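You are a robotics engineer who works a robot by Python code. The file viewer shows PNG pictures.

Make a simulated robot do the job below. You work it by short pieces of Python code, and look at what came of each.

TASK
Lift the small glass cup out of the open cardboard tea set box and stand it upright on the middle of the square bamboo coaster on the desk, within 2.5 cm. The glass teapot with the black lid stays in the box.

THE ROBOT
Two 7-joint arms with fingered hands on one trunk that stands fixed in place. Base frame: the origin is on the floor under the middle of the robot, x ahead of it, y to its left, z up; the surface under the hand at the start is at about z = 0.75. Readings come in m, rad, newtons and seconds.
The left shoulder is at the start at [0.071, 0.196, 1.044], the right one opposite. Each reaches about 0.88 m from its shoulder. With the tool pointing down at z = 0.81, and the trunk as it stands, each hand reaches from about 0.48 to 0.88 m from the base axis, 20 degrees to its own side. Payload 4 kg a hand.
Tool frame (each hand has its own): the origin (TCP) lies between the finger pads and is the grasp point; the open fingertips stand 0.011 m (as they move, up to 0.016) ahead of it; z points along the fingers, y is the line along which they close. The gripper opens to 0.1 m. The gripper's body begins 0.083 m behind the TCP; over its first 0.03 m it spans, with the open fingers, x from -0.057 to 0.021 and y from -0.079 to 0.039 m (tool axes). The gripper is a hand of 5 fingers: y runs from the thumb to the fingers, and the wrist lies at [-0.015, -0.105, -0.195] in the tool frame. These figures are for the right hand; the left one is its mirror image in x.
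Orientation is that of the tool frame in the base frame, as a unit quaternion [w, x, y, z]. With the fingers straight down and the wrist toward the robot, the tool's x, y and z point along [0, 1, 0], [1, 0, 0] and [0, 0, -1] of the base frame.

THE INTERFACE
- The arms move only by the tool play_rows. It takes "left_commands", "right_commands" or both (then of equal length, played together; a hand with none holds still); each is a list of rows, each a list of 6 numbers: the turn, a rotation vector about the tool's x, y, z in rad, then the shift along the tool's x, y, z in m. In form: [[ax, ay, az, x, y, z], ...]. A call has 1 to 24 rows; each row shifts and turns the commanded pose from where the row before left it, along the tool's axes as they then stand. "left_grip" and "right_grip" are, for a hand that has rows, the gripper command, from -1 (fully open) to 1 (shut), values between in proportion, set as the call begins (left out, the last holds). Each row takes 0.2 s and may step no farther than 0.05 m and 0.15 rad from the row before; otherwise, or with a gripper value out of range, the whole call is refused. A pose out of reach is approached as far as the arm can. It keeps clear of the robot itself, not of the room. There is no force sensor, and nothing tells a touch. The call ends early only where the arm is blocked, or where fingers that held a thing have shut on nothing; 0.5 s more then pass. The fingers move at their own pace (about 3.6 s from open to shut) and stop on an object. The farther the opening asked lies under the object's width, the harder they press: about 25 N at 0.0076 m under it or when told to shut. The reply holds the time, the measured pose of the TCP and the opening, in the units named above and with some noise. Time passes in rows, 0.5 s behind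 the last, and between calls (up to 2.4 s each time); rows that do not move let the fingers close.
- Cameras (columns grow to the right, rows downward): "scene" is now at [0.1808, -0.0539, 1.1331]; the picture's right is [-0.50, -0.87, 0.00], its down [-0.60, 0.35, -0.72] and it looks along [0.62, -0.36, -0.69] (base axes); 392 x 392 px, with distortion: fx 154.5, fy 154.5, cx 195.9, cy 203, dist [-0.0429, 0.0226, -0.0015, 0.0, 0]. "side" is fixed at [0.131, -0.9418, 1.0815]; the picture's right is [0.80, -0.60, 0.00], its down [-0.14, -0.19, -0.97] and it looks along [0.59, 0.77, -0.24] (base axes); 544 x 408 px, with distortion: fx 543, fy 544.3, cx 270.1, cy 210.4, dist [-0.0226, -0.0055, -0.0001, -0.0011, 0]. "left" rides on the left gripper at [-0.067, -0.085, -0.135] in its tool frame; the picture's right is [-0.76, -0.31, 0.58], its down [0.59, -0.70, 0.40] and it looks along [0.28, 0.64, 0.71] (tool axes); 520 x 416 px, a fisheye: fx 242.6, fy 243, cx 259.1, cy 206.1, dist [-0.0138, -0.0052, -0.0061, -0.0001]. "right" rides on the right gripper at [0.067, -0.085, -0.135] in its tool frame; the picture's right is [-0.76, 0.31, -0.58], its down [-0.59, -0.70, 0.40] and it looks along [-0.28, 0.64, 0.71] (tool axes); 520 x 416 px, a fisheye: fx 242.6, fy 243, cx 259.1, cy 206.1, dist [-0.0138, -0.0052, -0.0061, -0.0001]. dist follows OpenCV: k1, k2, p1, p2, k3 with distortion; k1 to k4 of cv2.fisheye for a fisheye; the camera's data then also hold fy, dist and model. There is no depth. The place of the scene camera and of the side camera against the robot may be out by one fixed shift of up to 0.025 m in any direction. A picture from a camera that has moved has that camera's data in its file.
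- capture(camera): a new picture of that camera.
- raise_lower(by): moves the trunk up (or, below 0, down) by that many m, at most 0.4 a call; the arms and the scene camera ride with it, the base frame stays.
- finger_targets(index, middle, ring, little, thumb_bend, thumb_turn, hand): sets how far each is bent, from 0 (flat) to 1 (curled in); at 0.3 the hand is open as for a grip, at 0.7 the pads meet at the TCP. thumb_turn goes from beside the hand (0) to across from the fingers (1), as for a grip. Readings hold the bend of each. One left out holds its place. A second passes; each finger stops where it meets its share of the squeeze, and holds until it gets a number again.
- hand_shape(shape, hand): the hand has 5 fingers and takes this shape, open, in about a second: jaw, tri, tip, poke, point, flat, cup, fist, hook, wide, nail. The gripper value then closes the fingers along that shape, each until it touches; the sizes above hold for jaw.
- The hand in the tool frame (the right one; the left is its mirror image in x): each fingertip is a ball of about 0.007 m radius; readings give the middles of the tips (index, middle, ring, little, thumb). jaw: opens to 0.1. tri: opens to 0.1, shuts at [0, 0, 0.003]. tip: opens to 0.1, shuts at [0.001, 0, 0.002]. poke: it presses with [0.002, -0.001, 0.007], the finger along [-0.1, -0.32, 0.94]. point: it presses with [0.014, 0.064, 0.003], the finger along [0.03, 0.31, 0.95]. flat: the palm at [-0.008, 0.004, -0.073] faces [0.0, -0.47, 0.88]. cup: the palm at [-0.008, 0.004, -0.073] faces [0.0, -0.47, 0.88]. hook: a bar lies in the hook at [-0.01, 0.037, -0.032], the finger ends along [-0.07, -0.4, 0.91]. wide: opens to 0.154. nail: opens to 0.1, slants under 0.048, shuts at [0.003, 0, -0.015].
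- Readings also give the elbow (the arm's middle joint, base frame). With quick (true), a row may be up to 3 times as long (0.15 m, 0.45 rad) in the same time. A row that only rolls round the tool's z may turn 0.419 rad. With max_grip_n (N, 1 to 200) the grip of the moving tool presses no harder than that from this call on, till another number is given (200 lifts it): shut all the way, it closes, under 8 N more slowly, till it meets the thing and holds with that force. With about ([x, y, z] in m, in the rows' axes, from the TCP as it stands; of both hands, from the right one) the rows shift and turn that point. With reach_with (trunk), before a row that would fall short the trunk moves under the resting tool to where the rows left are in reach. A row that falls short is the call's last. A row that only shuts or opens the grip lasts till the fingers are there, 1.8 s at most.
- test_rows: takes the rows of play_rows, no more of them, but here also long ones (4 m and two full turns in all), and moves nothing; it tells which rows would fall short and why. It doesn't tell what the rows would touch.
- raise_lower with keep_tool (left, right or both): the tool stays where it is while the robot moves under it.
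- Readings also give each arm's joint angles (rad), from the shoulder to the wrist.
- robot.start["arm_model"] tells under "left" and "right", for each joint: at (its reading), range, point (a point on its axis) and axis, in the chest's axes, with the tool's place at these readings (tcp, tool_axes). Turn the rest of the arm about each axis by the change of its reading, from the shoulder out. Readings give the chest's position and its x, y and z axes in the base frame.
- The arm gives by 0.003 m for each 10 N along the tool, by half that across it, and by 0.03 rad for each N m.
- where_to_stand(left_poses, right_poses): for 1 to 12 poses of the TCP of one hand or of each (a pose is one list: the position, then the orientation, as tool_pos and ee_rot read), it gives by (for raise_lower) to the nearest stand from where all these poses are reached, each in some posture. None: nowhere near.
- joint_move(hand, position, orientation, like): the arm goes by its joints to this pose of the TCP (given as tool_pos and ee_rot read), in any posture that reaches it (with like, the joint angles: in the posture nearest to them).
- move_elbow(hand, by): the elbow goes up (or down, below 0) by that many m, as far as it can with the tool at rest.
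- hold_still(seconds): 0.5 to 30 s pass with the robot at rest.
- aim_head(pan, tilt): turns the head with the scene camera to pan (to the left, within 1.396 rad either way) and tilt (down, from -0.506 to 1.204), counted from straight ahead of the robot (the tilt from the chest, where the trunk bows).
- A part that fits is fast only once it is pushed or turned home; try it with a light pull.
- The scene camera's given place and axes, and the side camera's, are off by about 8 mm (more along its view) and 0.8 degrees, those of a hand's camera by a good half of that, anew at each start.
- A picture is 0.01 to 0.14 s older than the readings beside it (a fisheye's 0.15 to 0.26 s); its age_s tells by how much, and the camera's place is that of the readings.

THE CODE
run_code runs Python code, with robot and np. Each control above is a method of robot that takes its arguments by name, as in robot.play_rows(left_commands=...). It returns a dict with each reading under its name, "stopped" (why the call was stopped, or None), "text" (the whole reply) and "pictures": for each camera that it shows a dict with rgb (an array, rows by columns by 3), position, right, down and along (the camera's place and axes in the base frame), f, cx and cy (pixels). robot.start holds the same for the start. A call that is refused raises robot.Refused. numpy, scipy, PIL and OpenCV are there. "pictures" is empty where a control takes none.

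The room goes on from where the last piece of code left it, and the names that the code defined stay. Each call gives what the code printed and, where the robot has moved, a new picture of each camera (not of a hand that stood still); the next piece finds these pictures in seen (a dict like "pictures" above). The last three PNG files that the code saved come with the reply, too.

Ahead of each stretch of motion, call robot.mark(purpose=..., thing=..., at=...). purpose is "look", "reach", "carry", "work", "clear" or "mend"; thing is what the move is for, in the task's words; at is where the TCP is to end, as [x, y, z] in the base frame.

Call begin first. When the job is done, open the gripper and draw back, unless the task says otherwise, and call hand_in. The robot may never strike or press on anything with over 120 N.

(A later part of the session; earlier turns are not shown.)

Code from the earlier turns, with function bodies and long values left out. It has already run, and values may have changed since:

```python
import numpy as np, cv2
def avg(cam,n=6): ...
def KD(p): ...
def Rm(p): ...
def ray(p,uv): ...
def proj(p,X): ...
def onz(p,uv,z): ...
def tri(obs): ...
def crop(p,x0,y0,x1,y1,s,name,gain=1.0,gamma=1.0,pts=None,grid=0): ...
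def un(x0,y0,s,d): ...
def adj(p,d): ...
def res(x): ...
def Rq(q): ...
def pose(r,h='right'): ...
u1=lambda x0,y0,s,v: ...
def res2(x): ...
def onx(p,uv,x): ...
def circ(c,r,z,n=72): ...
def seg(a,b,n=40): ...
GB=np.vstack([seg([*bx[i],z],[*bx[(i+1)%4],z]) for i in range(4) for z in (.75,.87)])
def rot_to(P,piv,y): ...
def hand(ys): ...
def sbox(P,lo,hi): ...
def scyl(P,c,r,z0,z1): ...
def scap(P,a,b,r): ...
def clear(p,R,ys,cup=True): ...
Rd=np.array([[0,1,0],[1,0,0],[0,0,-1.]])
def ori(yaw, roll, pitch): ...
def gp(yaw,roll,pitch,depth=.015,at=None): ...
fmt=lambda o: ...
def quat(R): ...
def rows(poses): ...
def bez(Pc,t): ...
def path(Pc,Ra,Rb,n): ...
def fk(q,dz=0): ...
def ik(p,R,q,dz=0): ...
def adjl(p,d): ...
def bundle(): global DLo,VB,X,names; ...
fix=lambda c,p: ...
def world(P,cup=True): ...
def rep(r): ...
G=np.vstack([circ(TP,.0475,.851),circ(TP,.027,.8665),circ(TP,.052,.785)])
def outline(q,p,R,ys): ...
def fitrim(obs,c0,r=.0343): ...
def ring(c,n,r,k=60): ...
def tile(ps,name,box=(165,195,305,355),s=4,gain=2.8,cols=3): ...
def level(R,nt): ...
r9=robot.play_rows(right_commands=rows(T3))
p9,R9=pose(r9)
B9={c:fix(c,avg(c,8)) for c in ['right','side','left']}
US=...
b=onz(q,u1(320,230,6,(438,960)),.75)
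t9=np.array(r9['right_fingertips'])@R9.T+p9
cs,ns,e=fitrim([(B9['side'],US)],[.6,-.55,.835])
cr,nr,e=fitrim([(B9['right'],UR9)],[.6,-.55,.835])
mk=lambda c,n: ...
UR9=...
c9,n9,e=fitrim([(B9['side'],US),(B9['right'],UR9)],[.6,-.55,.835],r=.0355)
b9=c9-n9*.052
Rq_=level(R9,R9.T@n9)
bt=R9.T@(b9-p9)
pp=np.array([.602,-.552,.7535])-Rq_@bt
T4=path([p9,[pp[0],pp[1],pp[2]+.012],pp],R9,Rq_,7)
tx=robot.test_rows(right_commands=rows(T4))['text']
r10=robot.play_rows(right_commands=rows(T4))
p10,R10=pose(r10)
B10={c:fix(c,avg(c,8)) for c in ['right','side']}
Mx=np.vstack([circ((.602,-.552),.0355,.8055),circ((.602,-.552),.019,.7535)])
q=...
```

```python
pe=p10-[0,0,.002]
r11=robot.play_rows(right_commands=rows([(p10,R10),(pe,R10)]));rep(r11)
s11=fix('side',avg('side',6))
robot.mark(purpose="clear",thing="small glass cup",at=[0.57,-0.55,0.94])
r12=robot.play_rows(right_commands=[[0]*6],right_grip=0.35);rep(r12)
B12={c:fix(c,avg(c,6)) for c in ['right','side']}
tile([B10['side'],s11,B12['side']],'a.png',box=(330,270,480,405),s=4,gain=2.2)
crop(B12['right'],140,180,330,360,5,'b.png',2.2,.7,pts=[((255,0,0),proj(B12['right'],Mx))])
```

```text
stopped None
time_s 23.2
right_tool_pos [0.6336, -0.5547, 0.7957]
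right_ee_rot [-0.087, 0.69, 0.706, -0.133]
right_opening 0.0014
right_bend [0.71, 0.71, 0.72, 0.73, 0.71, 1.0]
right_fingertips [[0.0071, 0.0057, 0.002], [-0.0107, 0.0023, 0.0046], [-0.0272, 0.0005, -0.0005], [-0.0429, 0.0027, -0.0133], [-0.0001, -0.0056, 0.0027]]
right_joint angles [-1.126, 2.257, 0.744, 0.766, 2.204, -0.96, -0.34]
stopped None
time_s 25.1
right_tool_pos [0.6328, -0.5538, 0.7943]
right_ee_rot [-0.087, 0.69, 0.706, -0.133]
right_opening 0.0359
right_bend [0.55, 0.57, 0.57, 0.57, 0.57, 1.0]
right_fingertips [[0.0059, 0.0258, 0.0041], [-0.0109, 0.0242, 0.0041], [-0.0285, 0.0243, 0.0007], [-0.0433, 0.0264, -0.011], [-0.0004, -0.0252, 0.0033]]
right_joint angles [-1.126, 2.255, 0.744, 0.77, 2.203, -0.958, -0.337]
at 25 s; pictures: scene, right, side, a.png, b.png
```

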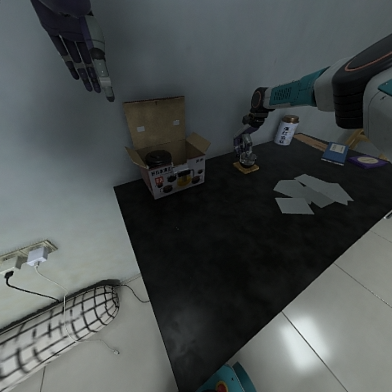

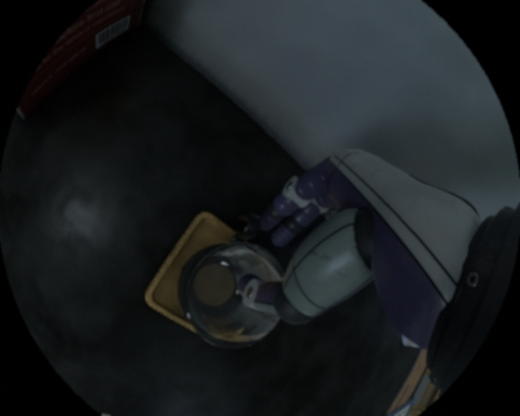

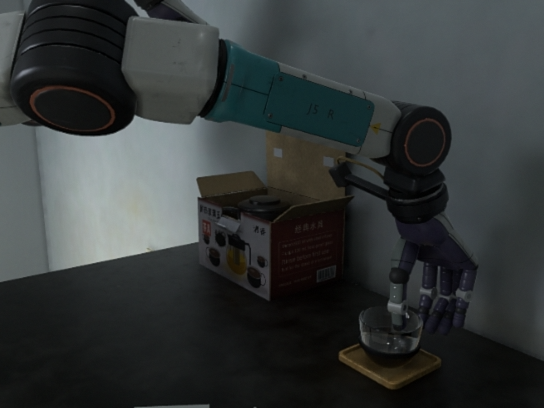

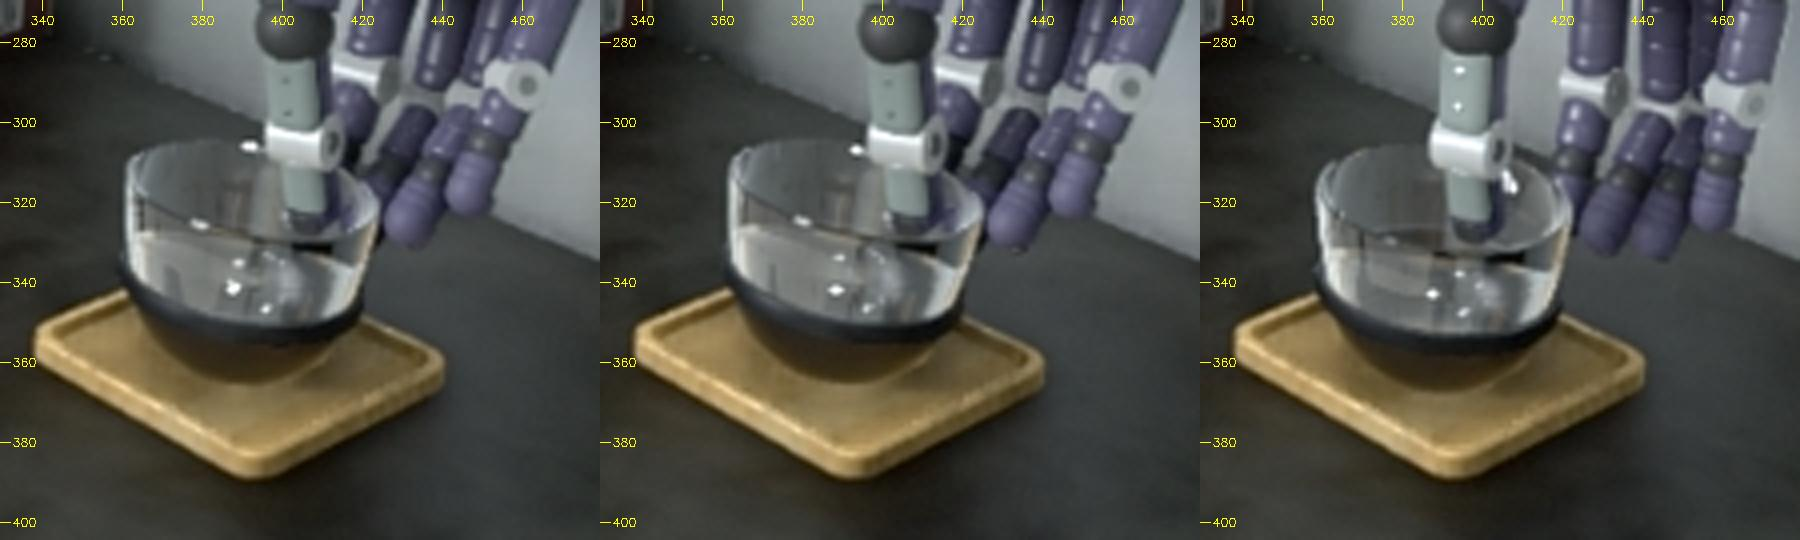

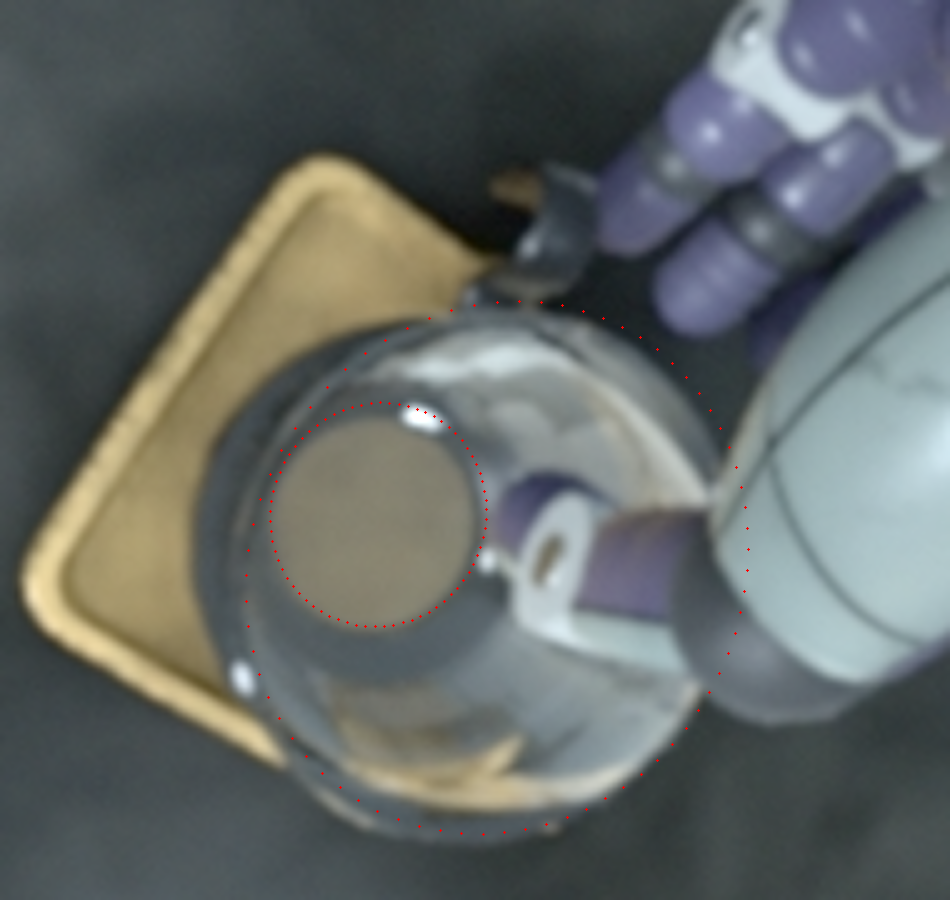

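```python
p12,R12=pose(r12); pe=np.array([.56,-.545,.94])
T5=path([p12,p12+[0,0,.12],pe],R12,Rd,11)
tx=robot.test_rows(right_commands=rows(T5))['text'];assert tx.startswith('every'),tx
robot.mark(purpose="clear",thing="small glass cup",at=[float(v) for v in pe])
r13=robot.play_rows(right_commands=rows(T5),right_grip=-1);rep(r13)
F={c:fix(c,avg(c,6)) for c in ['right','side','left']}
crop(F['side'],330,270,460,405,6,'a.png',2.2,.7,pts=[((255,0,0),proj(F['side'],Mx))])
u,v=proj(F['right'],[.602,-.552,.78])[0].astype(int)
sq=[(.5545,-.504),(.6505,-.504),(.6505,-.600),(.5545,-.600)]
SQ=np.vstack([seg([*sq[i],.757],[*sq[(i+1)%4],.757],20) for i in range(4)])
crop(F['right'],u-70,v-70,u+70,v+70,6,'b.png',2.2,.7,pts=[((255,0,0),proj(F['right'],Mx)),((0,255,0),proj(F['right'],SQ))])
crop(F['left'],300,100,520,310,4,'c.png',2,.7,pts=[((255,0,0),proj(F['left'],G)),((0,255,0),proj(F['left'],GB))])
```

```text
stopped None
time_s 27.6
right_tool_pos [0.5612, -0.5458, 0.942]
right_ee_rot [-0.003, 0.708, 0.706, 0.001]
right_opening 0.0999
right_bend [0.3, 0.3, 0.3, 0.3, 0.28, 0.98]
right_fingertips [[0.0059, 0.0561, 0.0005], [-0.0113, 0.0563, 0.0037], [-0.0281, 0.058, -0.0011], [-0.0442, 0.0524, -0.0213], [0.0002, -0.0576, 0.0034]]
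right_joint angles [-0.387, 1.791, 0.62, 1.428, 1.763, -1.0, -0.016]
at 28 s; pictures: scene, right, side, a.png, b.png, c.png
```

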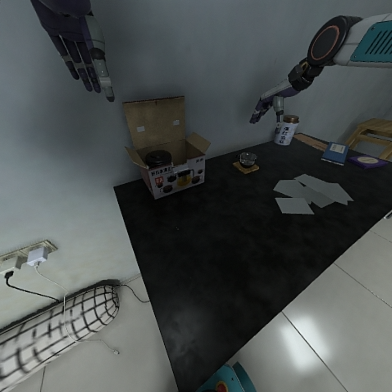

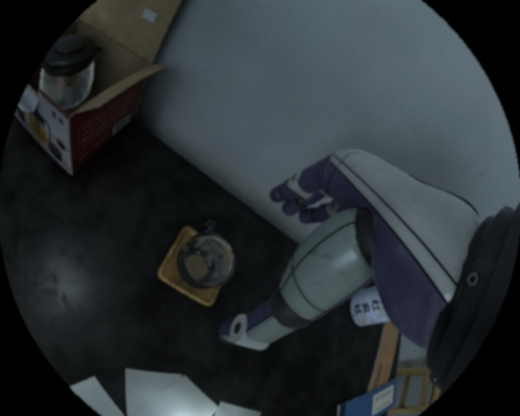

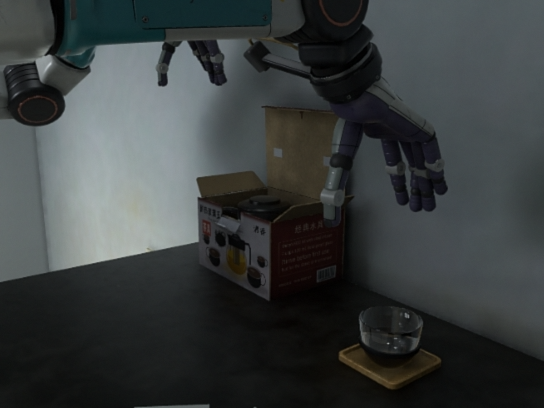

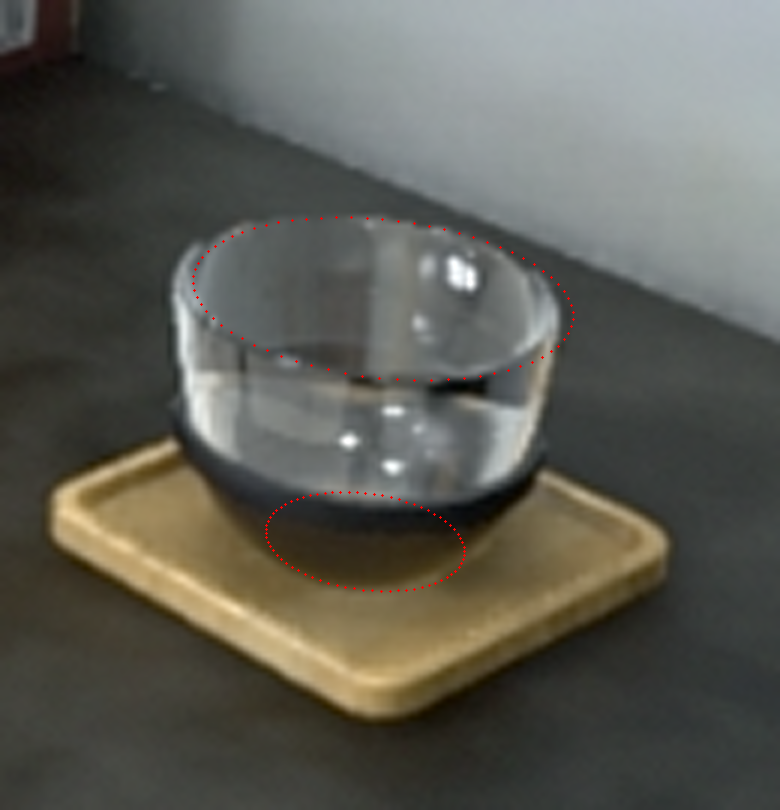

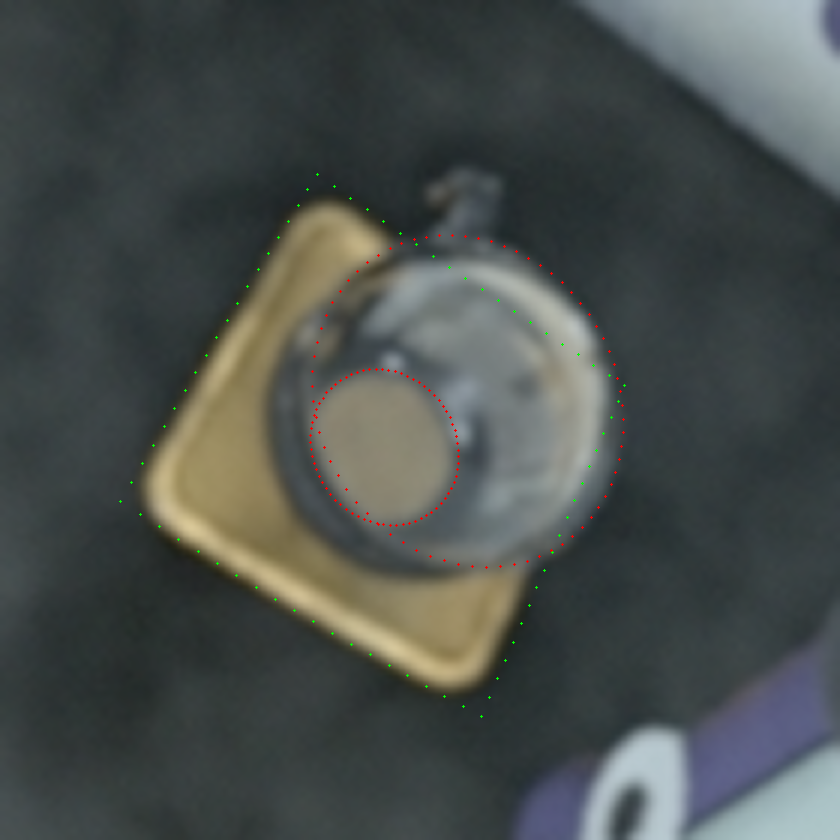

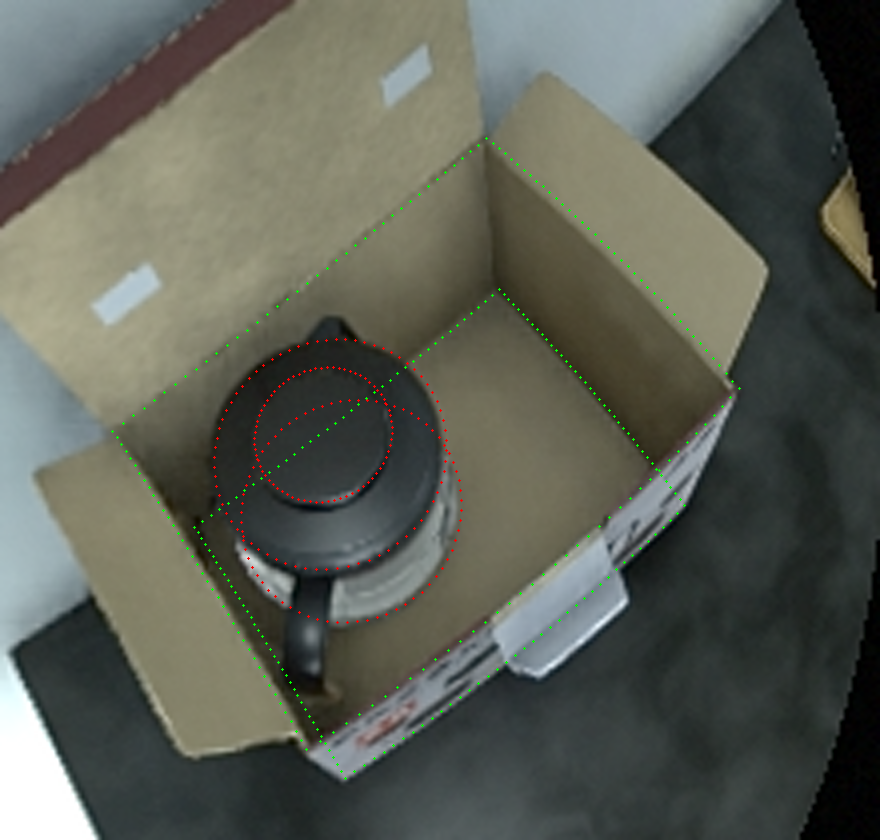

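Request:
hand_in()

```text
Handed in.
```

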